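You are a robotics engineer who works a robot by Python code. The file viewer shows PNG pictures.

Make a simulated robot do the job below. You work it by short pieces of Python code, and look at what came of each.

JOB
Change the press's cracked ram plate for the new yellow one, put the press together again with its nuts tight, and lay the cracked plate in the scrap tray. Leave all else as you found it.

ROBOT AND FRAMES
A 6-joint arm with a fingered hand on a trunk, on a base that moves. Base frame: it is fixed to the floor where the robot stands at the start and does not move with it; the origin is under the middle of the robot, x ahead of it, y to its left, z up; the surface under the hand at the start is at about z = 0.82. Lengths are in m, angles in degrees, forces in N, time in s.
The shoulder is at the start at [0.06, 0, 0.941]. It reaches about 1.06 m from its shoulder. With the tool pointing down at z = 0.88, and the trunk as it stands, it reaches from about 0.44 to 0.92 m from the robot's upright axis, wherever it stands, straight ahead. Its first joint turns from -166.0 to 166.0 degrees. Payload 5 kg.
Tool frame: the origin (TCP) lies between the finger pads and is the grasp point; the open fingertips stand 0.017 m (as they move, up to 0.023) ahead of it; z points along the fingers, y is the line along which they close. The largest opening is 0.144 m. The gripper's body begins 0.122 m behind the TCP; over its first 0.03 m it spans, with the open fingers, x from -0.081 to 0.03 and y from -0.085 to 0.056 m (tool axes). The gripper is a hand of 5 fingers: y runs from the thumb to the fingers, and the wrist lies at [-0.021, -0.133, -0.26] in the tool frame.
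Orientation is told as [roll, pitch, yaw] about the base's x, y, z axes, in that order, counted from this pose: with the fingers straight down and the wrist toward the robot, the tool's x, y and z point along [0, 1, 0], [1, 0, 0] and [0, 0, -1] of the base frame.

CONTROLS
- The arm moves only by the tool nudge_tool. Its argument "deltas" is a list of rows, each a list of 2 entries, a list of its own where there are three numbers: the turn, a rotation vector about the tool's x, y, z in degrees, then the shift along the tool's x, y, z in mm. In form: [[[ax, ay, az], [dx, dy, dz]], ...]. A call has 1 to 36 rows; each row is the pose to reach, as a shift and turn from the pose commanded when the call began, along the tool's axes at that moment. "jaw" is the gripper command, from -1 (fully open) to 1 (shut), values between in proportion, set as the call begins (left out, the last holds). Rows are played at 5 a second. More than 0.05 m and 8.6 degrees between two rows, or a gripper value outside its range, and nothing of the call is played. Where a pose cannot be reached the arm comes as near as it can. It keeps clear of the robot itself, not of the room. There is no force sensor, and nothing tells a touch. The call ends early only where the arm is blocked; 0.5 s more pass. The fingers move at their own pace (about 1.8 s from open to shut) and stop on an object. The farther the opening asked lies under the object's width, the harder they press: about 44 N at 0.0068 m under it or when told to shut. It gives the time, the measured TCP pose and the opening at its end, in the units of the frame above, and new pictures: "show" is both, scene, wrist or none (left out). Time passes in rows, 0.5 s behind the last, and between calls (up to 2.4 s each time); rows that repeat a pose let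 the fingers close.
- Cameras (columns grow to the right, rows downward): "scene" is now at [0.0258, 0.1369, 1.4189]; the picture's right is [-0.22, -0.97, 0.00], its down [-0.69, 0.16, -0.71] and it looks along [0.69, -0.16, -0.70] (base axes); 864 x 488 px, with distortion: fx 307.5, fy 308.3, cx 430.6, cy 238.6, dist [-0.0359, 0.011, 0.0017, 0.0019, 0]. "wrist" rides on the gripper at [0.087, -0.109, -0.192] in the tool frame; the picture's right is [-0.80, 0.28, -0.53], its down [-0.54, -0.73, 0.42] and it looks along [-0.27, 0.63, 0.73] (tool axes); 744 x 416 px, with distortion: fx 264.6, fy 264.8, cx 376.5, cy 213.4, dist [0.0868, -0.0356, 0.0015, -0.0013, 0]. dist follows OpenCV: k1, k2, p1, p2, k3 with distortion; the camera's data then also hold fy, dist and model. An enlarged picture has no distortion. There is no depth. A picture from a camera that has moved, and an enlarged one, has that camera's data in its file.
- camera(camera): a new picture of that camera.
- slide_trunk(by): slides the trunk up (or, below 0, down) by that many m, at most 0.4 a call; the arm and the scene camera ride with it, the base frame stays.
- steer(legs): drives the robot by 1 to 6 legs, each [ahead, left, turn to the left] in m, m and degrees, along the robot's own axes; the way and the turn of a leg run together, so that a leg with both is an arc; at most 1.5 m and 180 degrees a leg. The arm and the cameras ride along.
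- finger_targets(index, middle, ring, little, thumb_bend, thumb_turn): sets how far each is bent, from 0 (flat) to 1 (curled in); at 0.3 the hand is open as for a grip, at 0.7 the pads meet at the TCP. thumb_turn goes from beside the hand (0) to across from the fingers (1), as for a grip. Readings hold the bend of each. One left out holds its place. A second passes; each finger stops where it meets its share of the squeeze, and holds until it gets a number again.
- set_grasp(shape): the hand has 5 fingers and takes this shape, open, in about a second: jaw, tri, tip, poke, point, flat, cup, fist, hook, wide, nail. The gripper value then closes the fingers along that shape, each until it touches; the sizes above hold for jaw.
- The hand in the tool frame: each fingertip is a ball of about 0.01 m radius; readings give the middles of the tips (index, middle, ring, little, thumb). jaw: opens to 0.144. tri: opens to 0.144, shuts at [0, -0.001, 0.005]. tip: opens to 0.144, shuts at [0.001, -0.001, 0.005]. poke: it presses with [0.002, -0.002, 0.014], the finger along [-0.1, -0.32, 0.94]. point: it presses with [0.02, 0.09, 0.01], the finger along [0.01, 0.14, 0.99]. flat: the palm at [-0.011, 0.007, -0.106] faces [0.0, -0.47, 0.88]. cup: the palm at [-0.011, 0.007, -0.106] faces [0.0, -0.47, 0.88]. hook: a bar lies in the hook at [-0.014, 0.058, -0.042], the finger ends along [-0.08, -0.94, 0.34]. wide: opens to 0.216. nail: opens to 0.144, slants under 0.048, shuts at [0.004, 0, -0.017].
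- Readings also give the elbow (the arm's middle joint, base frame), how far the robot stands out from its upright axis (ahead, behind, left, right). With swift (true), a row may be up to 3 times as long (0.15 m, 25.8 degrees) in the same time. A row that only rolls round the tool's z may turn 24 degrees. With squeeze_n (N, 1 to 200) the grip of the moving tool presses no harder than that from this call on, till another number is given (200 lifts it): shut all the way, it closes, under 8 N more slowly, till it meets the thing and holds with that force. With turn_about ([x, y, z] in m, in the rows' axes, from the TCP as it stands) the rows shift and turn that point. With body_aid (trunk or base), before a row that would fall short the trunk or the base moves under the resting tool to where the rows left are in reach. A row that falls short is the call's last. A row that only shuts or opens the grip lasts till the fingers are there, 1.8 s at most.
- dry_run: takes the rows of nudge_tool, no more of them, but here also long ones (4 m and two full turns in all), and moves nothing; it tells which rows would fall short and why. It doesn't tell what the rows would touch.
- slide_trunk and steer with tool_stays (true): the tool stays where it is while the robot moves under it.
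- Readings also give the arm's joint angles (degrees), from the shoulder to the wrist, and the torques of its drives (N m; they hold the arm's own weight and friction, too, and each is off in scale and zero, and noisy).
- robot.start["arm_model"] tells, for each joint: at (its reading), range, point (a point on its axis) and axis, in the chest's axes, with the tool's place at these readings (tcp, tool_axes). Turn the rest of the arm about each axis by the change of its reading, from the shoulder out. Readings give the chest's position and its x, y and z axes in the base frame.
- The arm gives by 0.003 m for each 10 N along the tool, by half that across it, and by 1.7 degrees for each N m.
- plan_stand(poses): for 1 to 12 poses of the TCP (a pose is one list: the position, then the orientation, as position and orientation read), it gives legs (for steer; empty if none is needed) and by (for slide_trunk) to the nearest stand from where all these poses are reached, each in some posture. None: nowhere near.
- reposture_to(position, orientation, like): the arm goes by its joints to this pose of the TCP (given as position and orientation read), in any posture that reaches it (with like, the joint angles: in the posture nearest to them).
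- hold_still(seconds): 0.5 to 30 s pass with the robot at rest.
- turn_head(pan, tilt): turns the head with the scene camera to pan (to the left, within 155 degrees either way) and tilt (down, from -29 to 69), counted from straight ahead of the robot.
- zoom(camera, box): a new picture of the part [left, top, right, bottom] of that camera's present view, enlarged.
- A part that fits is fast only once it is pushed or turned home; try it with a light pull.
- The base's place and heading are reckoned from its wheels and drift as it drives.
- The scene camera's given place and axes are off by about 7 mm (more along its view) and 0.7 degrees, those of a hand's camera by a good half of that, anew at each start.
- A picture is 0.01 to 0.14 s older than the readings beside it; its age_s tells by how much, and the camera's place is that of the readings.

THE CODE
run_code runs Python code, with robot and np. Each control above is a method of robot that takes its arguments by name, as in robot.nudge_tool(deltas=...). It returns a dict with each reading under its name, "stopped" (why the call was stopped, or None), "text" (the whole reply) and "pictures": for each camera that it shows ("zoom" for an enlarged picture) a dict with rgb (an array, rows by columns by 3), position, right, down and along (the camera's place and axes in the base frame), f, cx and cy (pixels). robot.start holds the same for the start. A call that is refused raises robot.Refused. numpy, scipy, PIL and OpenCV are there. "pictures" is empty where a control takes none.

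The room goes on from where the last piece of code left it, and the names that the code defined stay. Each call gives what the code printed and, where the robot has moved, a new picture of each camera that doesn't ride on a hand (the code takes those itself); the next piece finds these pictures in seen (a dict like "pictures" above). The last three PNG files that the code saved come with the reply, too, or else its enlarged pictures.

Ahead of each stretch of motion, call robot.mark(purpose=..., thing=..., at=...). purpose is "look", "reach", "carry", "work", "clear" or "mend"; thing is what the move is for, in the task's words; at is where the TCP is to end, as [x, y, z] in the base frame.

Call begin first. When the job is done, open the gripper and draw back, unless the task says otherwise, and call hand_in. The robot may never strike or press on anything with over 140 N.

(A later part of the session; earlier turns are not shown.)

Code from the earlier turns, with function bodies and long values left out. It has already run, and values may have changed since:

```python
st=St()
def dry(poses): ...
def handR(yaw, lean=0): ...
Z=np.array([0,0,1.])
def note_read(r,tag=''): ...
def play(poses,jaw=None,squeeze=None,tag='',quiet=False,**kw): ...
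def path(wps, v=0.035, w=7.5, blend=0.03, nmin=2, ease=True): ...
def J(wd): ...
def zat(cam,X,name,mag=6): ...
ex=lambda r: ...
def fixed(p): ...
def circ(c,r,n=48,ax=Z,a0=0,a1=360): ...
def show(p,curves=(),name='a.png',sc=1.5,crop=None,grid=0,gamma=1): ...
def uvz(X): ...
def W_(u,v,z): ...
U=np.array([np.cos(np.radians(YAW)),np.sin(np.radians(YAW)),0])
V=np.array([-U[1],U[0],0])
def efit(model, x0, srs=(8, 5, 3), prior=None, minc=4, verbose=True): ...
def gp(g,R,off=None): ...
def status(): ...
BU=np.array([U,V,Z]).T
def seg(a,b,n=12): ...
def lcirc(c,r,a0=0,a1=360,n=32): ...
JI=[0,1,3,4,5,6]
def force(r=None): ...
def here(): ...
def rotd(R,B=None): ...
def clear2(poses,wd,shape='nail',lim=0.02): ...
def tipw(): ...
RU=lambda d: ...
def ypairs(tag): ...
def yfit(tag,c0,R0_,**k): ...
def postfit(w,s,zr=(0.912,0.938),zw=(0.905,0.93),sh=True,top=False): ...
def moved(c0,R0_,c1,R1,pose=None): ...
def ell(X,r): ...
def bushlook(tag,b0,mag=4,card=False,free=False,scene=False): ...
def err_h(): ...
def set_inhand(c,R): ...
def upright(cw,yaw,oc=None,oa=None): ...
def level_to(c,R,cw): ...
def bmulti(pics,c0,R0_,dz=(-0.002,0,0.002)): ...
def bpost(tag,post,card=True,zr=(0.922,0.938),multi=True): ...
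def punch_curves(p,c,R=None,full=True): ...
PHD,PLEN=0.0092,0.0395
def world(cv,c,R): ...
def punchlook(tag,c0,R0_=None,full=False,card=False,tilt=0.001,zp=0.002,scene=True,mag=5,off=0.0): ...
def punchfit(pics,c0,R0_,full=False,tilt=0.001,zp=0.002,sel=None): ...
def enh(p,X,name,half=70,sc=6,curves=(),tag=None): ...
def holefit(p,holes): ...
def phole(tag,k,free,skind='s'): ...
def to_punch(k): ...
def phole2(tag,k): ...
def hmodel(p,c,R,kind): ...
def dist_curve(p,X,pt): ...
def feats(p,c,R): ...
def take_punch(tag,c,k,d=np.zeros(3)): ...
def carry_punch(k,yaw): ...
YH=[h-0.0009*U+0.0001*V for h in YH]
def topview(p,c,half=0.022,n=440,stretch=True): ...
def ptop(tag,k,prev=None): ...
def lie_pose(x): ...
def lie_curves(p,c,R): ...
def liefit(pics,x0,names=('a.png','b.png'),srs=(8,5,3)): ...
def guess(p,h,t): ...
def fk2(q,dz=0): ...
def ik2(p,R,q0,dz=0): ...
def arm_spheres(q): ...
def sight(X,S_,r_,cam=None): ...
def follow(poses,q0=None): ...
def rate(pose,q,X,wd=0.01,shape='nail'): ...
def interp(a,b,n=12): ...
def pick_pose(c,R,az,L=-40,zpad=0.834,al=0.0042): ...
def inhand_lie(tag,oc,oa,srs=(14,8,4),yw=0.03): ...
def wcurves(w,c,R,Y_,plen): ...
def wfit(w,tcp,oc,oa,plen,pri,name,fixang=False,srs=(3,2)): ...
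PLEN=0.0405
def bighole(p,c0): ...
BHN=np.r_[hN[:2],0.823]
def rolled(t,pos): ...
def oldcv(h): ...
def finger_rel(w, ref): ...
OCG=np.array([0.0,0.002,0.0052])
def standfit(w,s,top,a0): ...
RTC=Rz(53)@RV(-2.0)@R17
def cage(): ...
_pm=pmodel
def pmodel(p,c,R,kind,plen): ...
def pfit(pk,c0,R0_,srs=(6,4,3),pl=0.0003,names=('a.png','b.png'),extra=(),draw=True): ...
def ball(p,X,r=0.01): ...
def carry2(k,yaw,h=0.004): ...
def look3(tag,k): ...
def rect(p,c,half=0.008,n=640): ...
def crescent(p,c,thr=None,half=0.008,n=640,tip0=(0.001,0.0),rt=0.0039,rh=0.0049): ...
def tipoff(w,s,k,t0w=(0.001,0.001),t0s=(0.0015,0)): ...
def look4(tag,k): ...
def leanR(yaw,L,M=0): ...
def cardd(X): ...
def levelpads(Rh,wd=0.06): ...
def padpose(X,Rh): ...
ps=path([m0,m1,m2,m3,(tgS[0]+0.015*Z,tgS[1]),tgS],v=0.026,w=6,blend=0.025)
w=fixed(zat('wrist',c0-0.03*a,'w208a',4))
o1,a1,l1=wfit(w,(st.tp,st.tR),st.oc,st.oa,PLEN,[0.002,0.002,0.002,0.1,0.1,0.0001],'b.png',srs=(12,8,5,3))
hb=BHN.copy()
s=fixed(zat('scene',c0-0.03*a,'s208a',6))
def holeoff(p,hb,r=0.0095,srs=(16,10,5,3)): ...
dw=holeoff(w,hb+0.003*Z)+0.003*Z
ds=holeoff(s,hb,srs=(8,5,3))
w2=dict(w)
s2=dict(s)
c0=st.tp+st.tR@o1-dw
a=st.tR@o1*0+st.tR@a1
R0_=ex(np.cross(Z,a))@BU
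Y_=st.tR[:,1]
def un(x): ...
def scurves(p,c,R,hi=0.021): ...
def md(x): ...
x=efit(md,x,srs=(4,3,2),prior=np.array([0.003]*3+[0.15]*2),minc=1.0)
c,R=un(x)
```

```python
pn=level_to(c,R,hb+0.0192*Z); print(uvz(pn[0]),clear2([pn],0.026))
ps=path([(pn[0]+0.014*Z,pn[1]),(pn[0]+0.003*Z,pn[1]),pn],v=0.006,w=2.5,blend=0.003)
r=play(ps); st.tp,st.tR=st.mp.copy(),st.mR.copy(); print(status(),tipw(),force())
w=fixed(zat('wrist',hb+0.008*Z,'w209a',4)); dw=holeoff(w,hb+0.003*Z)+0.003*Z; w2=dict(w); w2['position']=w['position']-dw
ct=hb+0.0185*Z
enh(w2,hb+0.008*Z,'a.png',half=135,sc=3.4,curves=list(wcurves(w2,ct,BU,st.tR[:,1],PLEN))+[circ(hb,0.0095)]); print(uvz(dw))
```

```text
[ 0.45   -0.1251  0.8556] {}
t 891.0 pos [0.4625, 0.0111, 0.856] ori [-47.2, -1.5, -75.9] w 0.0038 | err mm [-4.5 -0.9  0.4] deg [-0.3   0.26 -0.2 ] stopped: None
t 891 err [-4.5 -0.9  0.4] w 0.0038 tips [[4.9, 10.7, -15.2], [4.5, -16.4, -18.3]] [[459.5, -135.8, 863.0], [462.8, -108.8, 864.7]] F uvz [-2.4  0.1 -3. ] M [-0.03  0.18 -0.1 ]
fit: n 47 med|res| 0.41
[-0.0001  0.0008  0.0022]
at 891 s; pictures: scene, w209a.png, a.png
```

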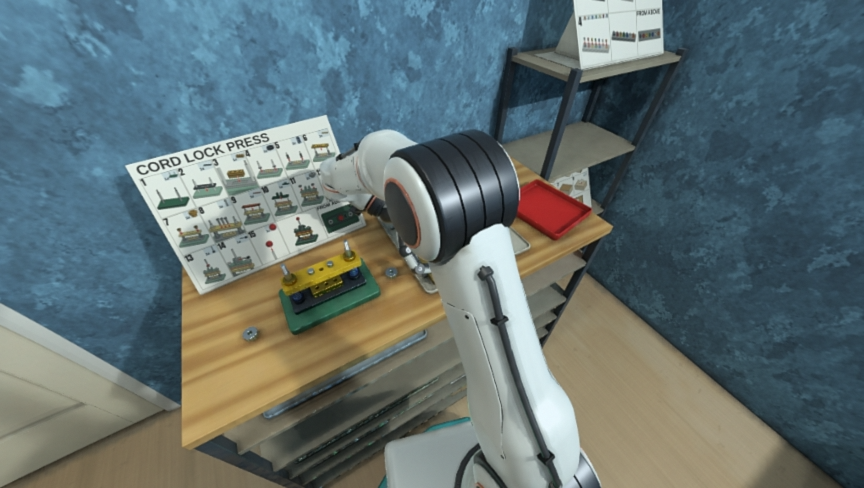

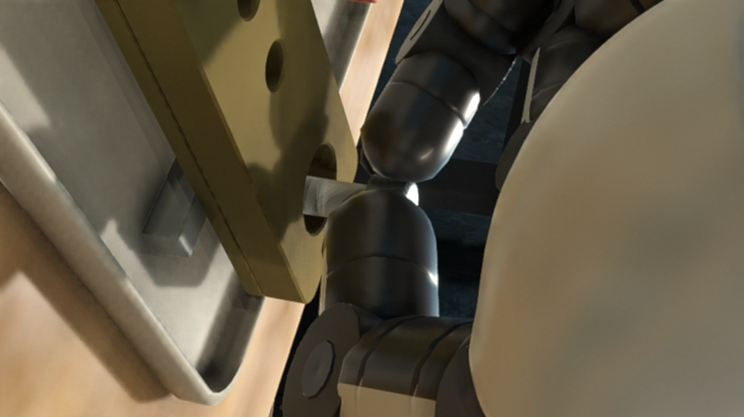

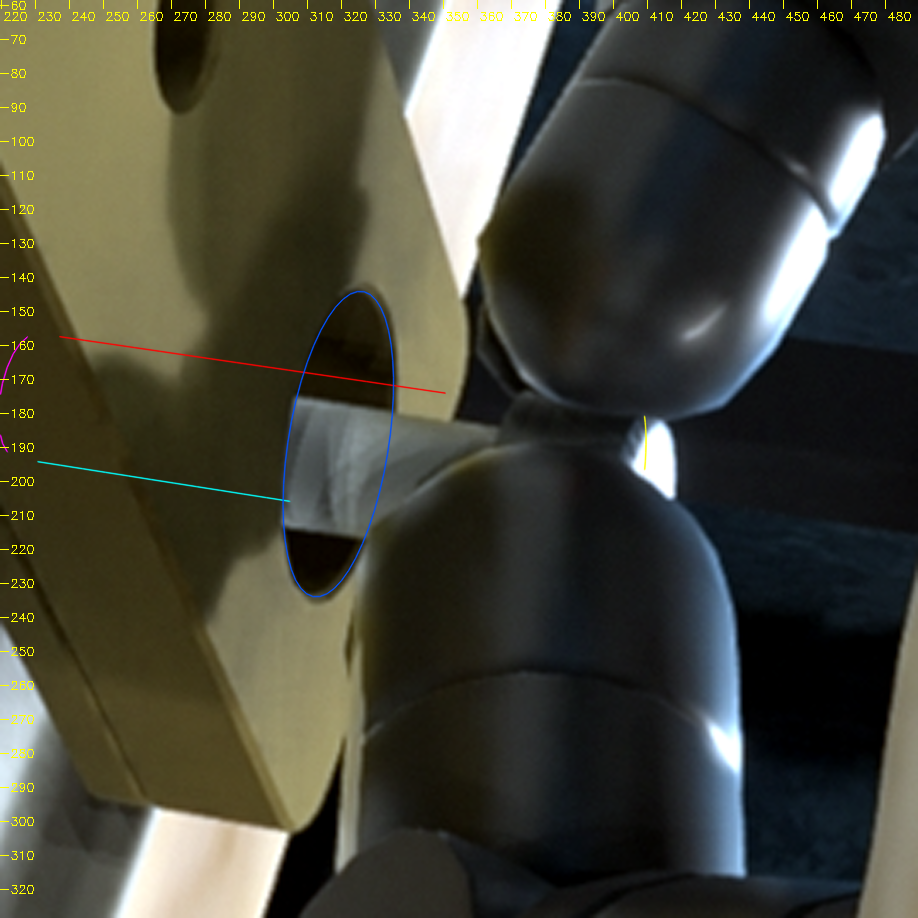

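```python
p0=st.p.copy()
r=play([(p0+0.001*U-0.0008*Z,st.R),(p0+0.001*U-0.0018*Z,st.R)],quiet=True); st.tp,st.tR=st.mp.copy(),st.mR.copy(); print(status(),tipw(),force())
w=fixed(zat('wrist',hb+0.008*Z,'w210a',4)); dw=holeoff(w,hb+0.003*Z)+0.003*Z; w2=dict(w); w2['position']=w['position']-dw
enh(w2,hb+0.008*Z,'a.png',half=135,sc=3.4,curves=list(wcurves(w2,ct,BU,st.tR[:,1],PLEN))+[circ(hb,0.0095)]); print(uvz(dw))
```

```text
t 892 err [-2.7 -0.3  0.4] w 0.0039 tips [[4.9, 10.7, -15.2], [2.9, -16.0, -19.0]] [[462.3, -135.9, 861.2], [465.1, -109.2, 864.6]] F uvz [-2.3  0.9 -0.1] M [-0.29  0.15  0.08]
fit: n 49 med|res| 0.39
[0.0002 0.0008 0.0013]
at 892 s; pictures: scene, w210a.png, a.png
```

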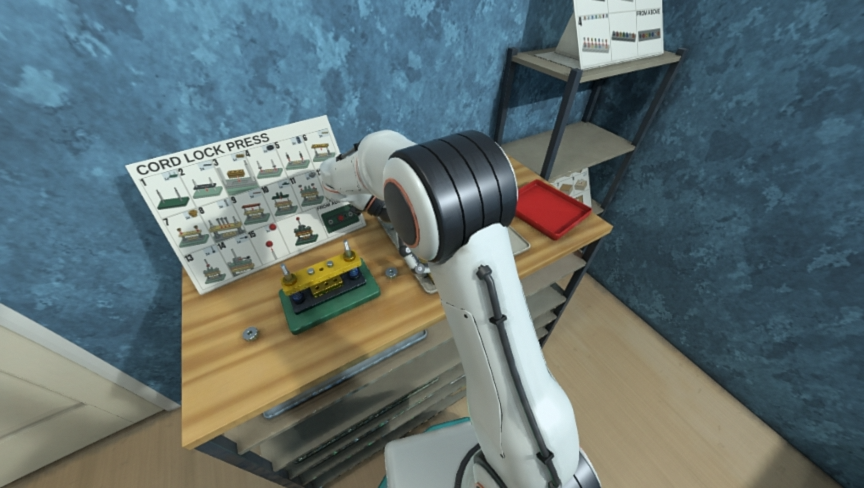

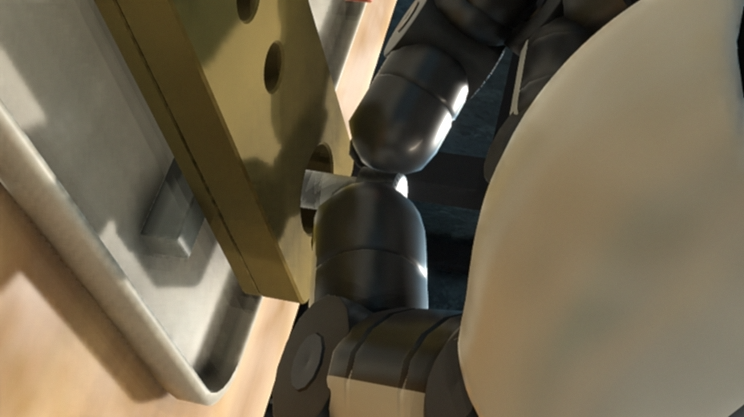

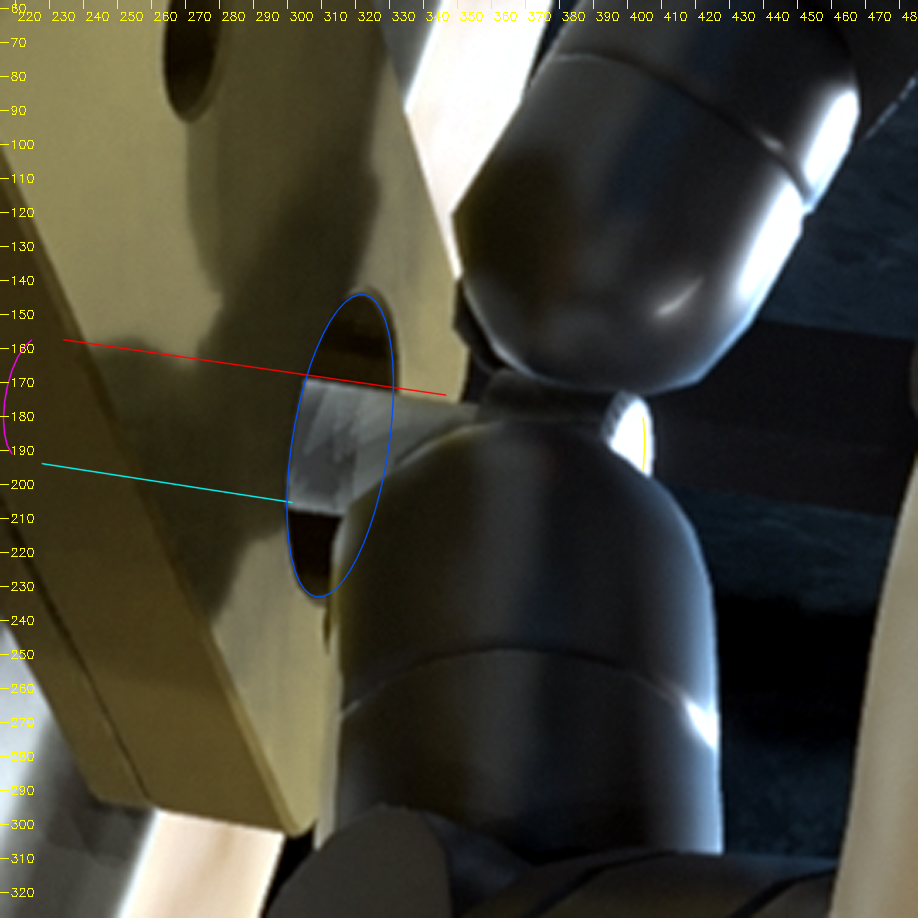

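```python
r=play([here()]*4,jaw=J(0.026),quiet=True); st.tp,st.tR=st.mp.copy(),st.mR.copy(); print(status(),tipw(),force())
w=fixed(zat('wrist',hb+0.008*Z,'w211a',4)); w2=dict(w); w2['position']=w['position']-dw
enh(w2,hb+0.008*Z,'a.png',half=135,sc=3.4,curves=list(wcurves(w2,ct,BU,st.tR[:,1],PLEN))+[circ(hb,0.0095)])
hovC=(W_(0.4533,-0.1248,0.9087),handR(70))
ps=path([(st.p+0.035*Z+0.004*U,st.R),(W_(0.455,-0.124,0.925),handR(-45,22)),(W_(0.455,-0.124,0.925),handR(15,3)),hovC],v=0.02,w=8,blend=0.015)
out=follow(ps); print(len(ps),clear2(ps,0.026,lim=0.04),[q[JI].round(0).tolist() for q,e in out[::4]]); print(dry(ps))
```

```text
t 894 err [-2.8 -0.4 -0. ] w 0.0270 tips [[2.5, 24.0, -16.1], [3.2, -24.5, -17.2]] [[460.5, -149.1, 863.5], [464.3, -100.7, 862.5]] F uvz [-2.3  0.1 -2.9] M [-0.06  0.04  0.07]
24 {} [[-19.0, 29.0, 92.0, -85.0, 133.0, 35.0], [-22.0, 14.0, 102.0, -79.0, 117.0, 41.0], [-23.0, -9.0, 121.0, -67.0, 82.0, 45.0], [-10.0, -23.0, 131.0, -39.0, 50.0, 15.0], [9.0, -23.0, 132.0, 14.0, 47.0, -61.0], [17.0, -11.0, 124.0, 21.0, 71.0, -109.0]]
every row is in reach
fingertips at the last pose, as now bent (base frame): [[0.473, 0.036, 0.925], [0.477, 0.004, 0.976], [0.498, -0.009, 0.987], [0.512, -0.016, 0.997], [0.456, -0.01, 0.926]]
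at 894 s; pictures: scene, w211a.png, a.png
```

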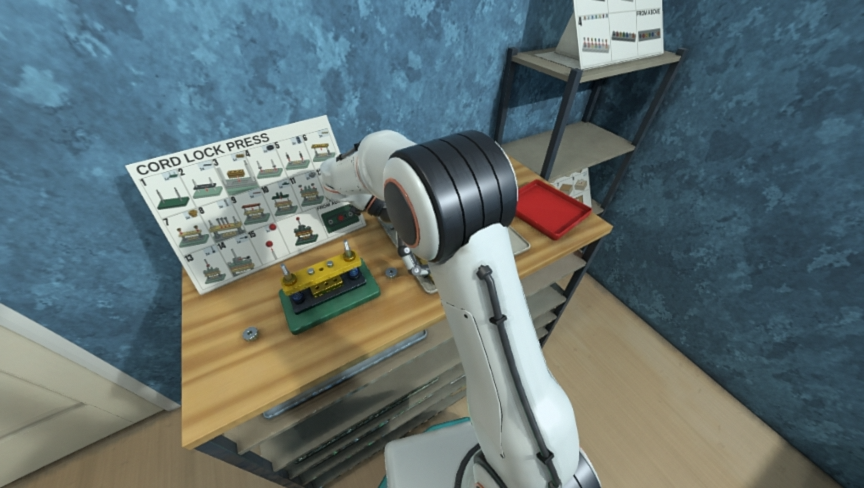

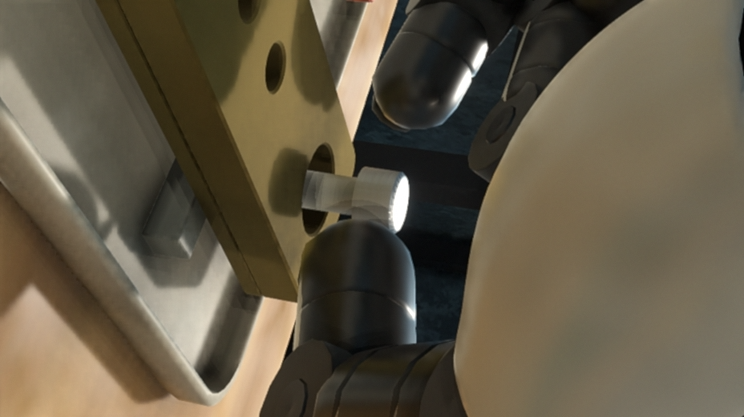

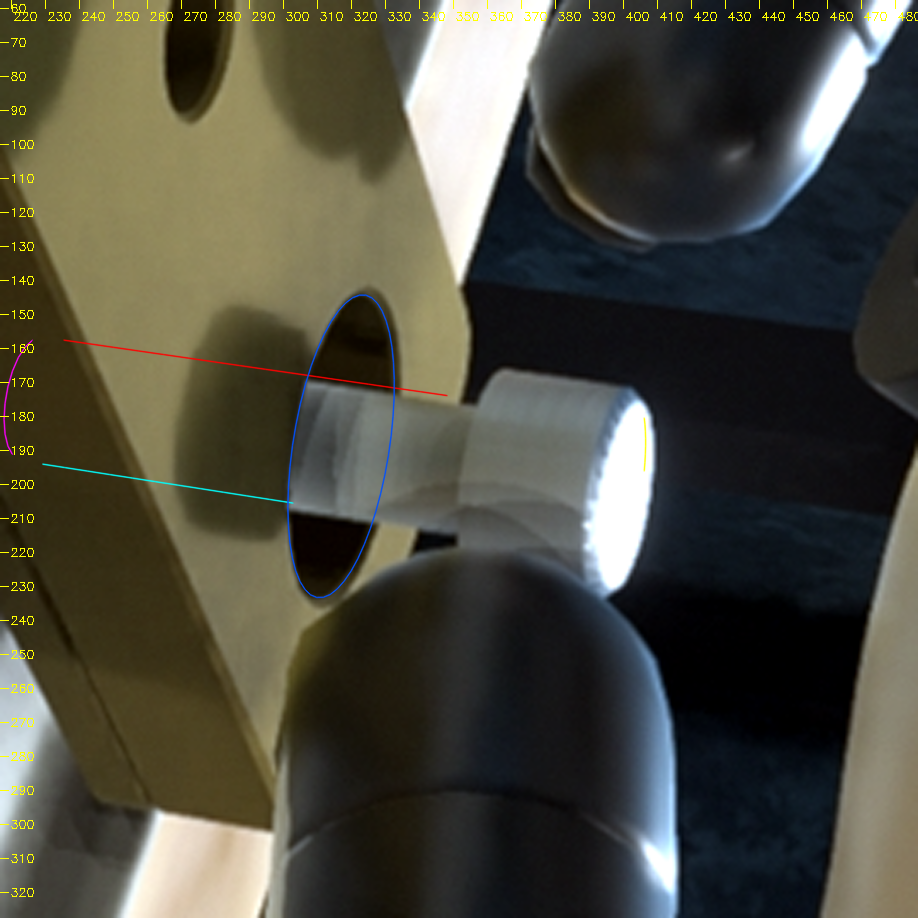

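```python
robot.mark(purpose='reach',thing='punch',at=[float(x) for x in W_(0.4529,-0.125,0.866)])
r=play(ps)
r=robot.set_grasp(shape='tri'); note_read(r); st.tp,st.tR=st.mp.copy(),st.mR.copy(); print(status())
w=fixed(zat('wrist',ct-0.008*Z,'w212a',5)); s=fixed(zat('scene',ct-0.008*Z,'s212a',6))
```

```text
t 899.7 pos [0.4667, 0.0133, 0.9092] ori [-0.1, 0.0, 69.7] w 0.027 | err mm [-3.3  0.1  0.5] deg [-0.03 -0.09 -0.3 ] stopped: None
t 901 err [-3.3  0.2  0.6] w 0.1350 tips [[11.6, 79.9, 5.1], [1.1, -81.6, 2.4]]
at 902 s; pictures: scene, w212a.png, s212a.png
```

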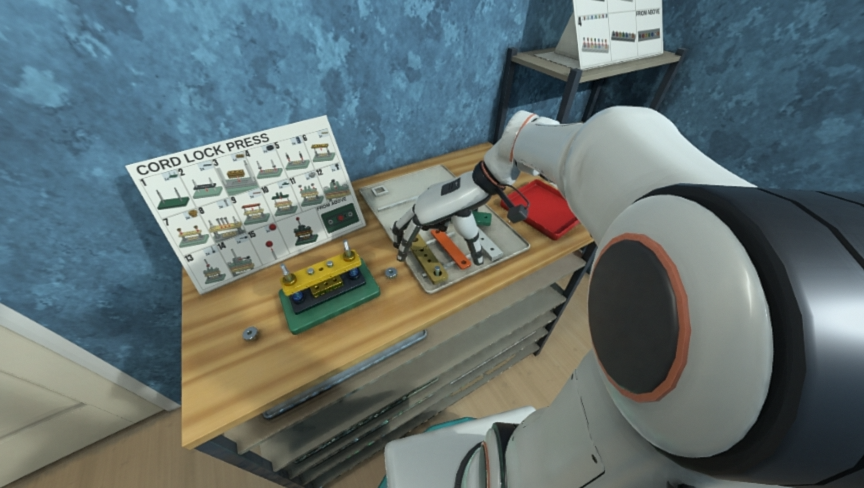

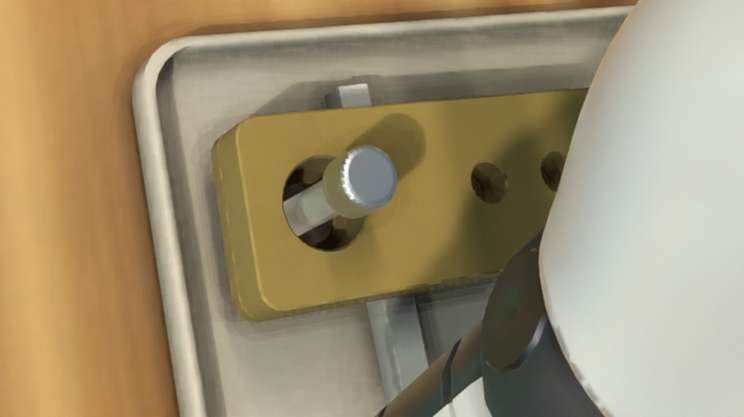

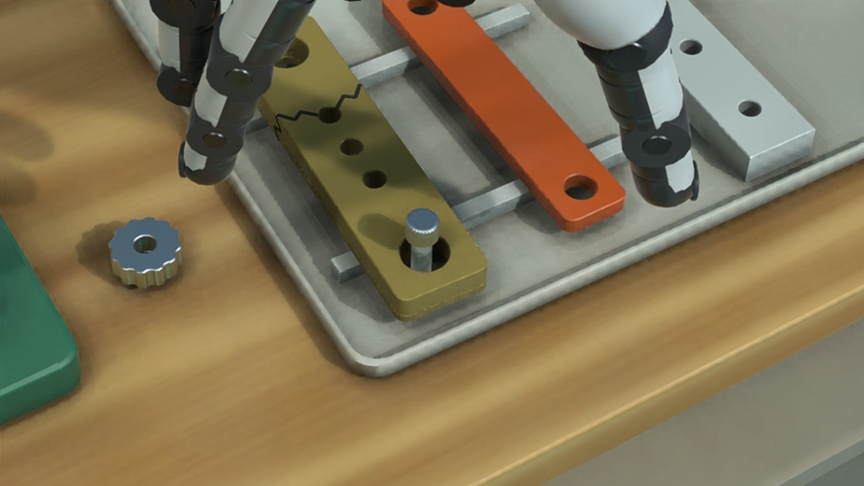

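```python
dw=holeoff(w,hb,srs=(12,8,5,3)); ds=holeoff(s,hb,srs=(8,5,3)); print(uvz(dw)*1000,uvz(ds)*1000)
w2=dict(w); w2['position']=w['position']-dw; s2=dict(s); s2['position']=s['position']-ds
cS,RS=standfit(w2,s2,ct+0.001*V,Z)
print(OCG, rotd(RTC@handR(70).T@BU), uvz(gp(np.r_[cS[:2],0.8595],RTC,OCG)[0]))
```

```text
fit: n 41 med|res| 0.74
fit: n 45 med|res| 0.39
[-0.8502 -0.4292 -0.5348] [ 0.0063  0.1762 -0.0727]
fit: n 123 med|res| 0.31
top [ 455.7 -123.   864.2] [0.1 0.2 0. ] tip [ 455.5 -122.9  823.7]
[0.     0.002  0.0052] [ 1.6 -1.2 -0. ] [ 0.4544 -0.1247  0.8646]
at 902 s; pictures: a.png, b.png
```

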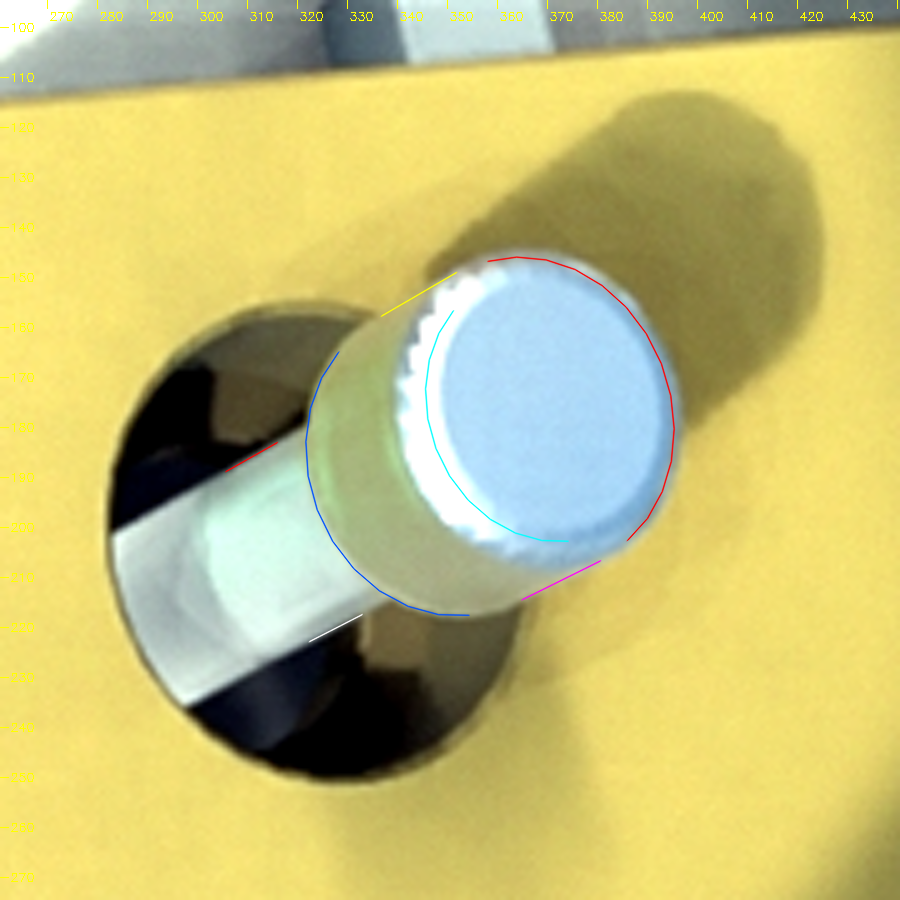

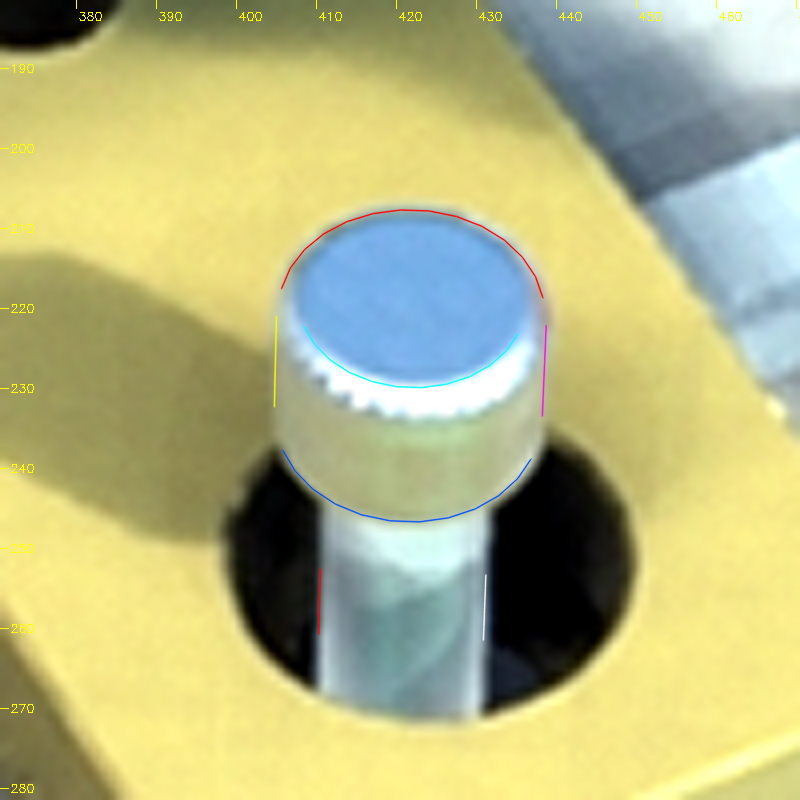

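```python
tg=gp(np.r_[cS[:2],0.8600],RTC,OCG); tg=(tg[0]+0.0012*U-0.0006*V,tg[1])
a_=here(); ps=[interp(a_,tg,101)[int(t*100)] for t in (0.0,0.02,0.06,0.14,0.26,0.42,0.6,0.76,0.88,0.96,1)]
r=play(ps,jaw=J(0.021)); st.tp,st.tR=st.mp.copy(),st.mR.copy(); print(status(),force())
w=fixed(zat('wrist',cS-0.004*Z,'w213a',5)); 
def headoff(p,c,srs=(12,8,5,3)):
    d=c-p['position']; a=np.degrees(np.arctan2(*(-(BU.T@d))[[1,0]])); d/=np.linalg.norm(d); e1=np.cross(d,Z); e1/=np.linalg.norm(e1); e2=np.cross(e1,d)
    cv=lambda cc: world([lcirc([0,0,-0.0008],0.0063,a+110,a+270,20),lcirc([0,0,-PHD+0.0004],0.0063,a-85,a-20,10),seg(np.array([np.sin(np.radians(a)),-np.cos(np.radians(a)),0])*0.0064+[0,0,-0.0015],np.array([np.sin(np.radians(a)),-np.cos(np.radians(a)),0])*0.0064+[0,0,-0.008],6)],cc,BU)
    x=efit(lambda x:[(p,k) for k in cv(c+x[0]*U+x[1]*V)],np.zeros(2),srs=srs,prior=np.array([0.004,0.004]),minc=2); cc=c+x[0]*U+x[1]*V
    enh(p,c-0.006*Z,'a.png',half=120,sc=4,curves=cv(cc)); return cc
cm_=headoff(w,cS); print('head seen',(uvz(cm_)*1000).round(1),'cage centre',(uvz(st.mp+st.mR@OCG)*1000).round(1))
s=fixed(zat('scene',cS-0.004*Z,'s213a',6)); enh(s,cS-0.004*Z,'b.png',half=75,sc=6)
```

```text
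t 908.2 pos [0.4688, 0.0126, 0.8646] ori [-0.2, -1.9, 69.5] w 0.0196 | err mm [-3.5 -0.7 -0.5] deg [-0.16 -0.15 -0.51] stopped: None
t 908 err [-3.5 -0.7 -0.5] w 0.0196 tips [[12.0, 19.7, 6.5], [0.3, -22.3, 5.6]] F uvz [ 0.6  1.4 -3.4] M [0.19 0.03 0.07]
fit: n 38 med|res| 0.37
head seen [ 455.3 -121.9  864.2] cage centre [ 453.3 -123.3  859.5]
at 908 s; pictures: scene, a.png, s213a.png, b.png
```

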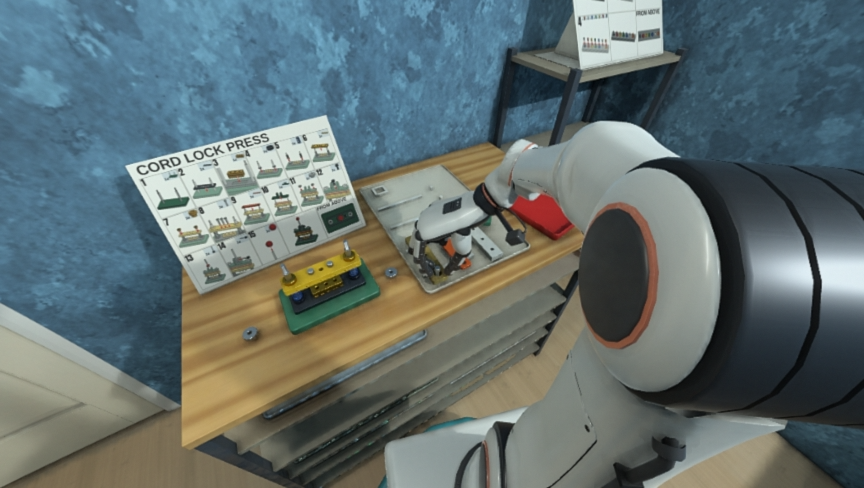

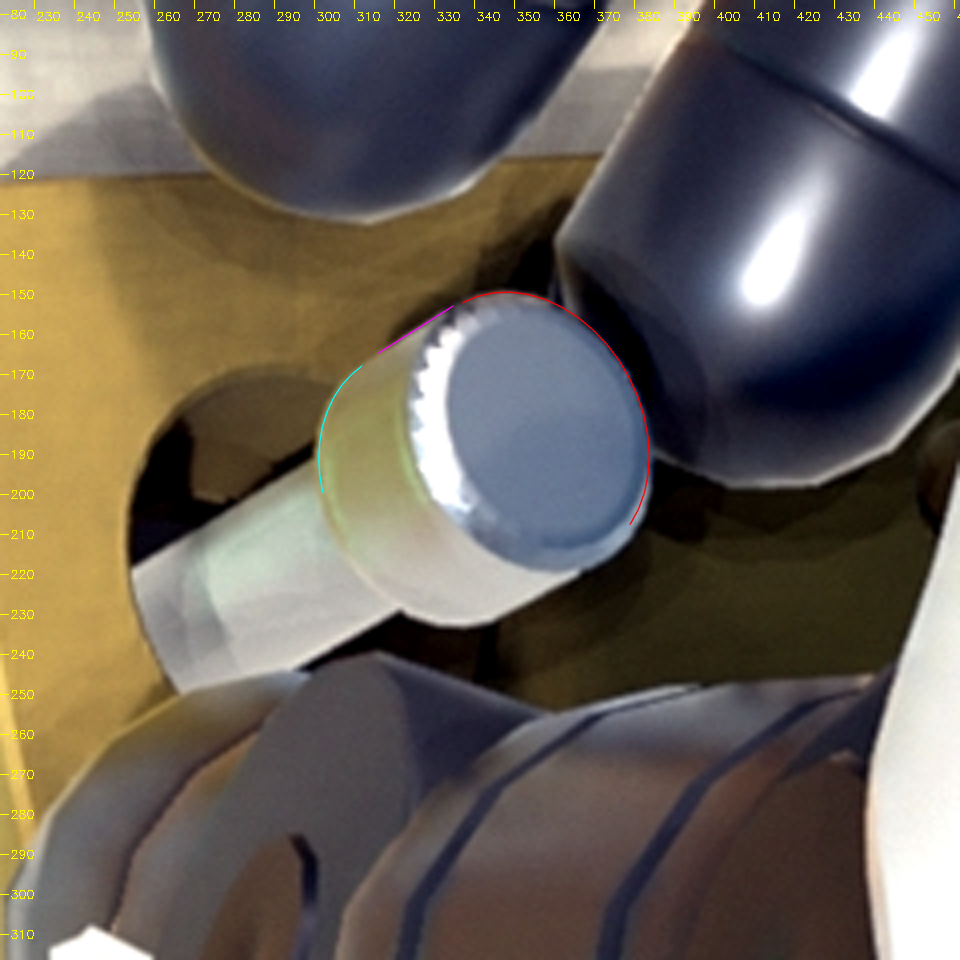

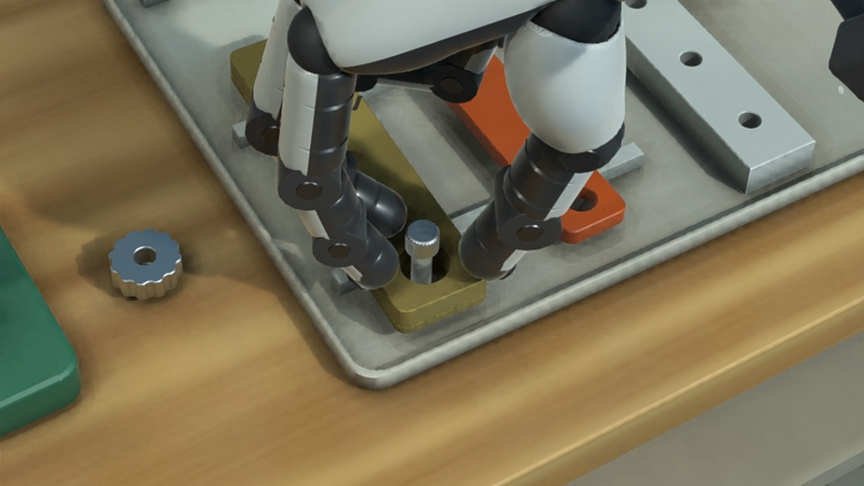

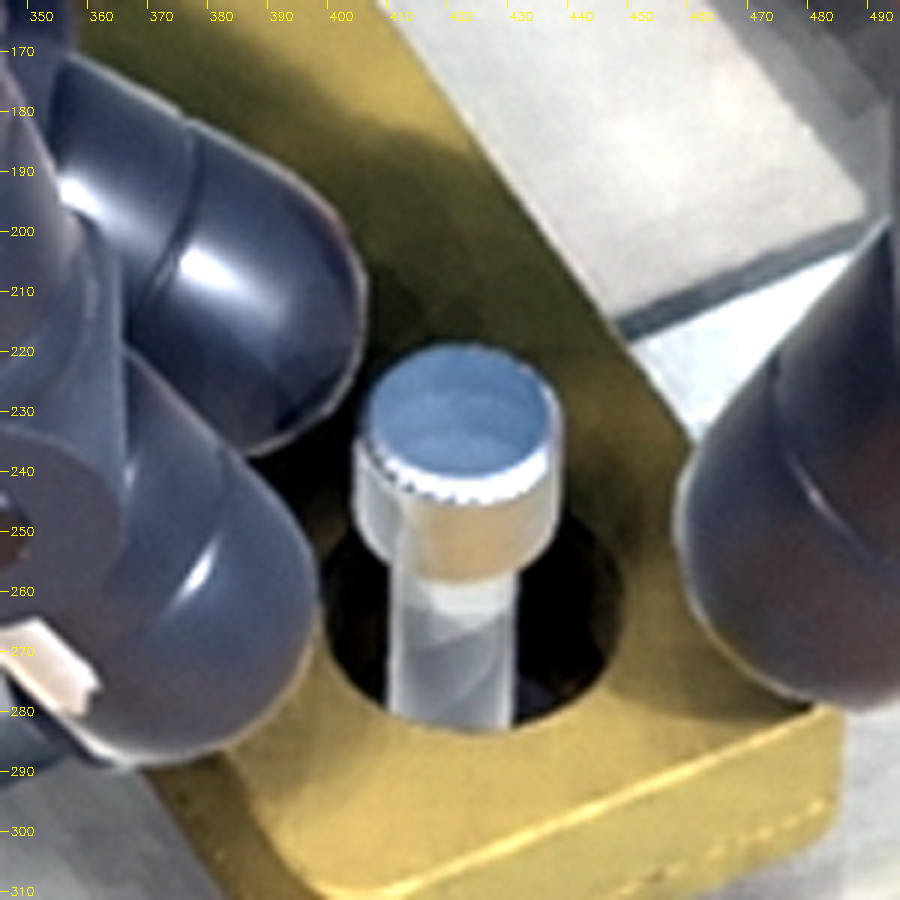

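```python
p0=st.p.copy(); d=0.0014*U+0.0011*V+0.0006*Z
r=play([(p0+d,st.R)]*2,quiet=True); st.tp,st.tR=st.mp.copy(),st.mR.copy(); print(status())
w=fixed(zat('wrist',cS-0.004*Z,'w214a',5)); cm_=headoff(w,cS); e=cm_-(st.mp+st.mR@OCG); print('to go',(uvz(e)*1000).round(1))
if np.linalg.norm(e[:2])<0.0019:
    r=play([here()]*5,jaw=J(0.0035),squeeze=5,quiet=True); st.tp,st.tR=st.mp.copy(),st.mR.copy(); print(status(),cage(),force())
    w=fixed(zat('wrist',cS-0.004*Z,'w215a',5)); s=fixed(zat('scene',cS-0.004*Z,'s215a',6)); enh(w,cS-0.006*Z,'a.png',half=120,sc=4); enh(s,cS-0.004*Z,'b.png',half=75,sc=6)
```

```text
t 909 err [-3.  -1.2 -0.4] w 0.0196 tips [[12.0, 19.7, 6.5], [0.3, -22.3, 5.6]]
fit: n 38 med|res| 0.37
to go [-0.4 -0.3  4. ]
t 911 err [-3.  -1.1 -0.3] w 0.0065 tips [[11.7, 12.9, 5.5], [-0.3, -12.9, 3.4]] (array([0.0007, 0.0023, 0.0047]), np.float64(0.015283542323653594), array([ 0.0166, -0.0888,  0.9959])) F uvz [ 0.4  1.4 -4.4] M [ 0.23 -0.24  0.  ]
at 911 s; pictures: scene, s215a.png, a.png, b.png
```

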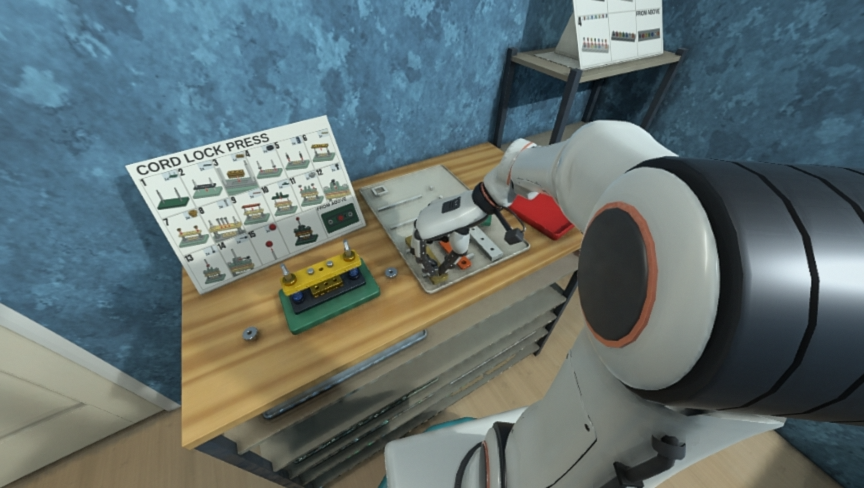

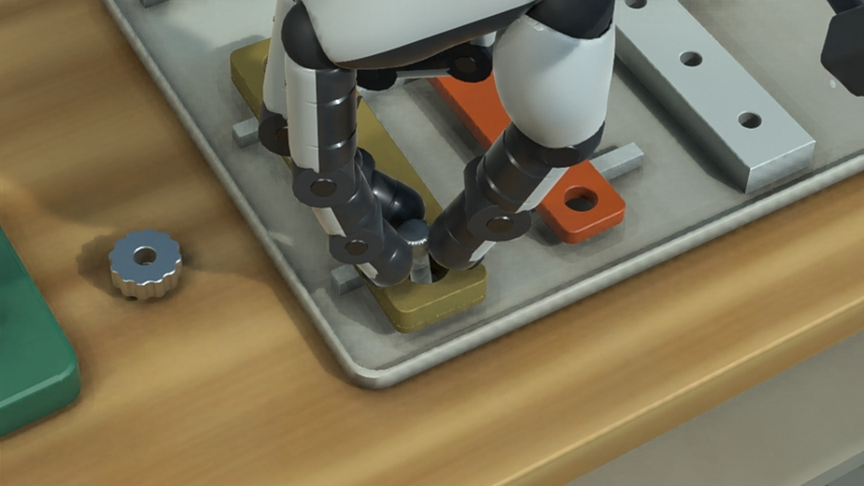

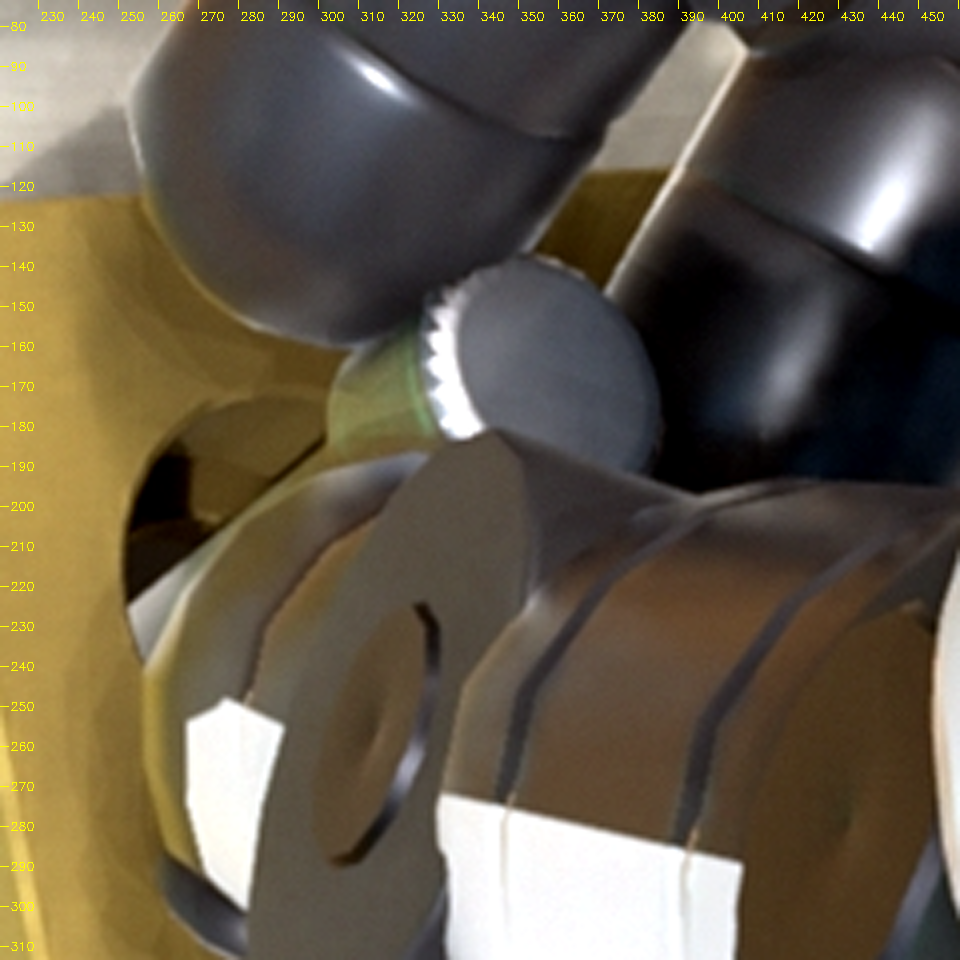

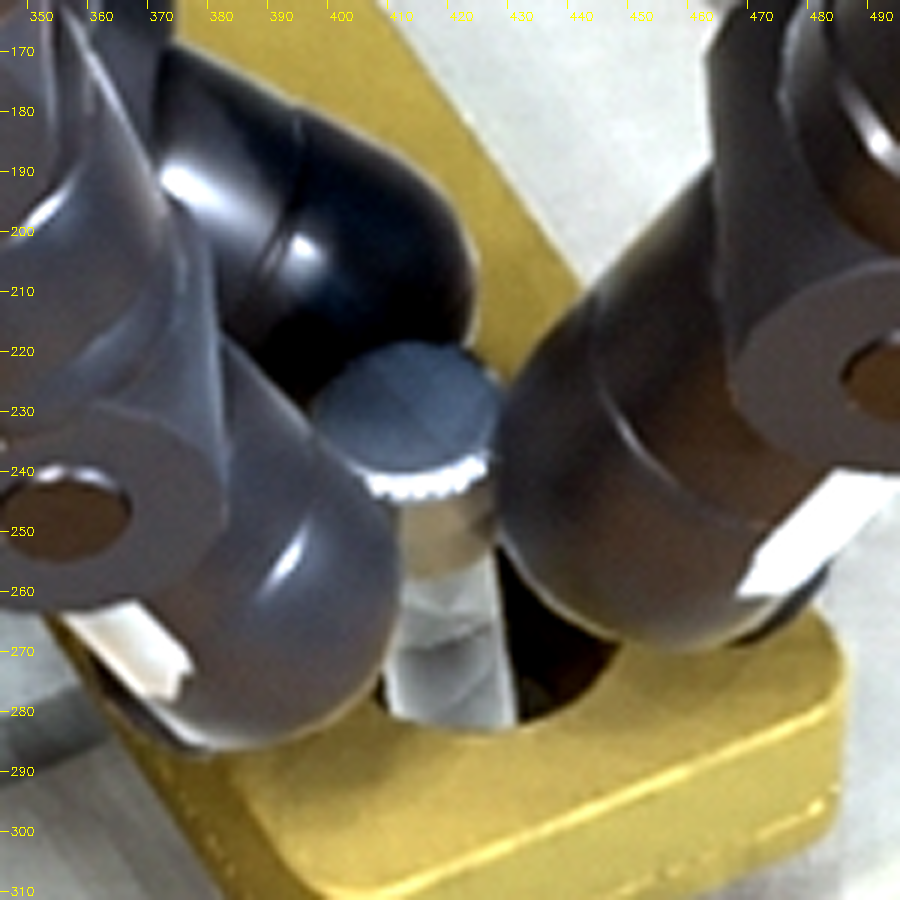

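```python
st.oc=np.array([0.001,0.0027,0.0008]); a_=np.array([0.06,0.085,-0.995]); st.oa=a_/np.linalg.norm(a_)
YH2=[h-0.0004*U+0.0003*V for h in YH]
k=1; yaw=70
tg=upright(YH2[k]+(0.040+0.0050)*Z,yaw); tg=(tg[0]+0.0016*U-0.0008*V+0.0005*Z,tg[1]); vk=uvz(YH[k])[1]
mid=upright(W_(0.475,-0.04,1.0),yaw); mid2=upright(W_(0.505,vk-0.02,1.012),yaw)
ps=[(st.p+z*Z,st.R) for z in (0.002,0.006)]
sp,sR=here(); st.p=st.p+0.006*Z
ps+=path([(st.p+0.045*Z,st.R),mid,mid2,(tg[0]+0.024*Z,tg[1]),tg],v=0.026,w=5,blend=0.012); st.p=sp
print(clear2(ps,0.0047,'tri')); print([(uvz(p+R@(st.oc-0.04*st.oa))*1000).round(0).tolist() for p,R in ps])
robot.mark(purpose='carry',thing='punch into the yellow ram plate',at=[float(x) for x in tg[0]-0.015*Z])
r=play(ps); print(status(),cage(),force())
c,R,l,w,s=look3('216',1)
```

```text
{}
[[459.0, -124.0, 827.0], [459.0, -124.0, 831.0], [459.0, -124.0, 839.0], [459.0, -124.0, 855.0], [459.0, -121.0, 878.0], [462.0, -104.0, 896.0], [466.0, -87.0, 913.0], [469.0, -70.0, 931.0], [473.0, -52.0, 948.0], [477.0, -33.0, 960.0], [482.0, -9.0, 963.0], [488.0, 14.0, 965.0], [493.0, 38.0, 967.0], [499.0, 61.0, 969.0], [505.0, 84.0, 970.0], [519.0, 98.0, 960.0], [533.0, 107.0, 944.0], [535.0, 108.0, 929.0], [535.0, 108.0, 921.0]]
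t 915.1 pos [0.4789, 0.2559, 0.9613] ori [3.5, -4.7, 69.9] w 0.0031 | err mm [-1.1 -1.2  0.2] deg [-0.15  0.11  0.05] stopped: None
t 915 err [-1.1 -1.2  0.2] w 0.0031 tips [[13.1, 12.7, 6.1], [0.0, -12.9, 4.3]] (array([0.0013, 0.0026, 0.0053]), np.float64(0.015572213355247583), array([-0.0107, -0.0647,  0.9978])) F uvz [ 0.3  0.8 -1. ] M [-0.05  0.13  0.05]
 predicted tip - hole [-0.3 -1.4  5.7]
fit: n 94 med|res| 0.28
 top [535.9 108.1 958.3] [ 2.94 -0.36  0.  ] len 41.2 tip [536.1 110.3 917.2]
 fitted tip - hole [2.3 1.4 2.1]
at 915 s; pictures: scene, a.png, b.png, c.png
```

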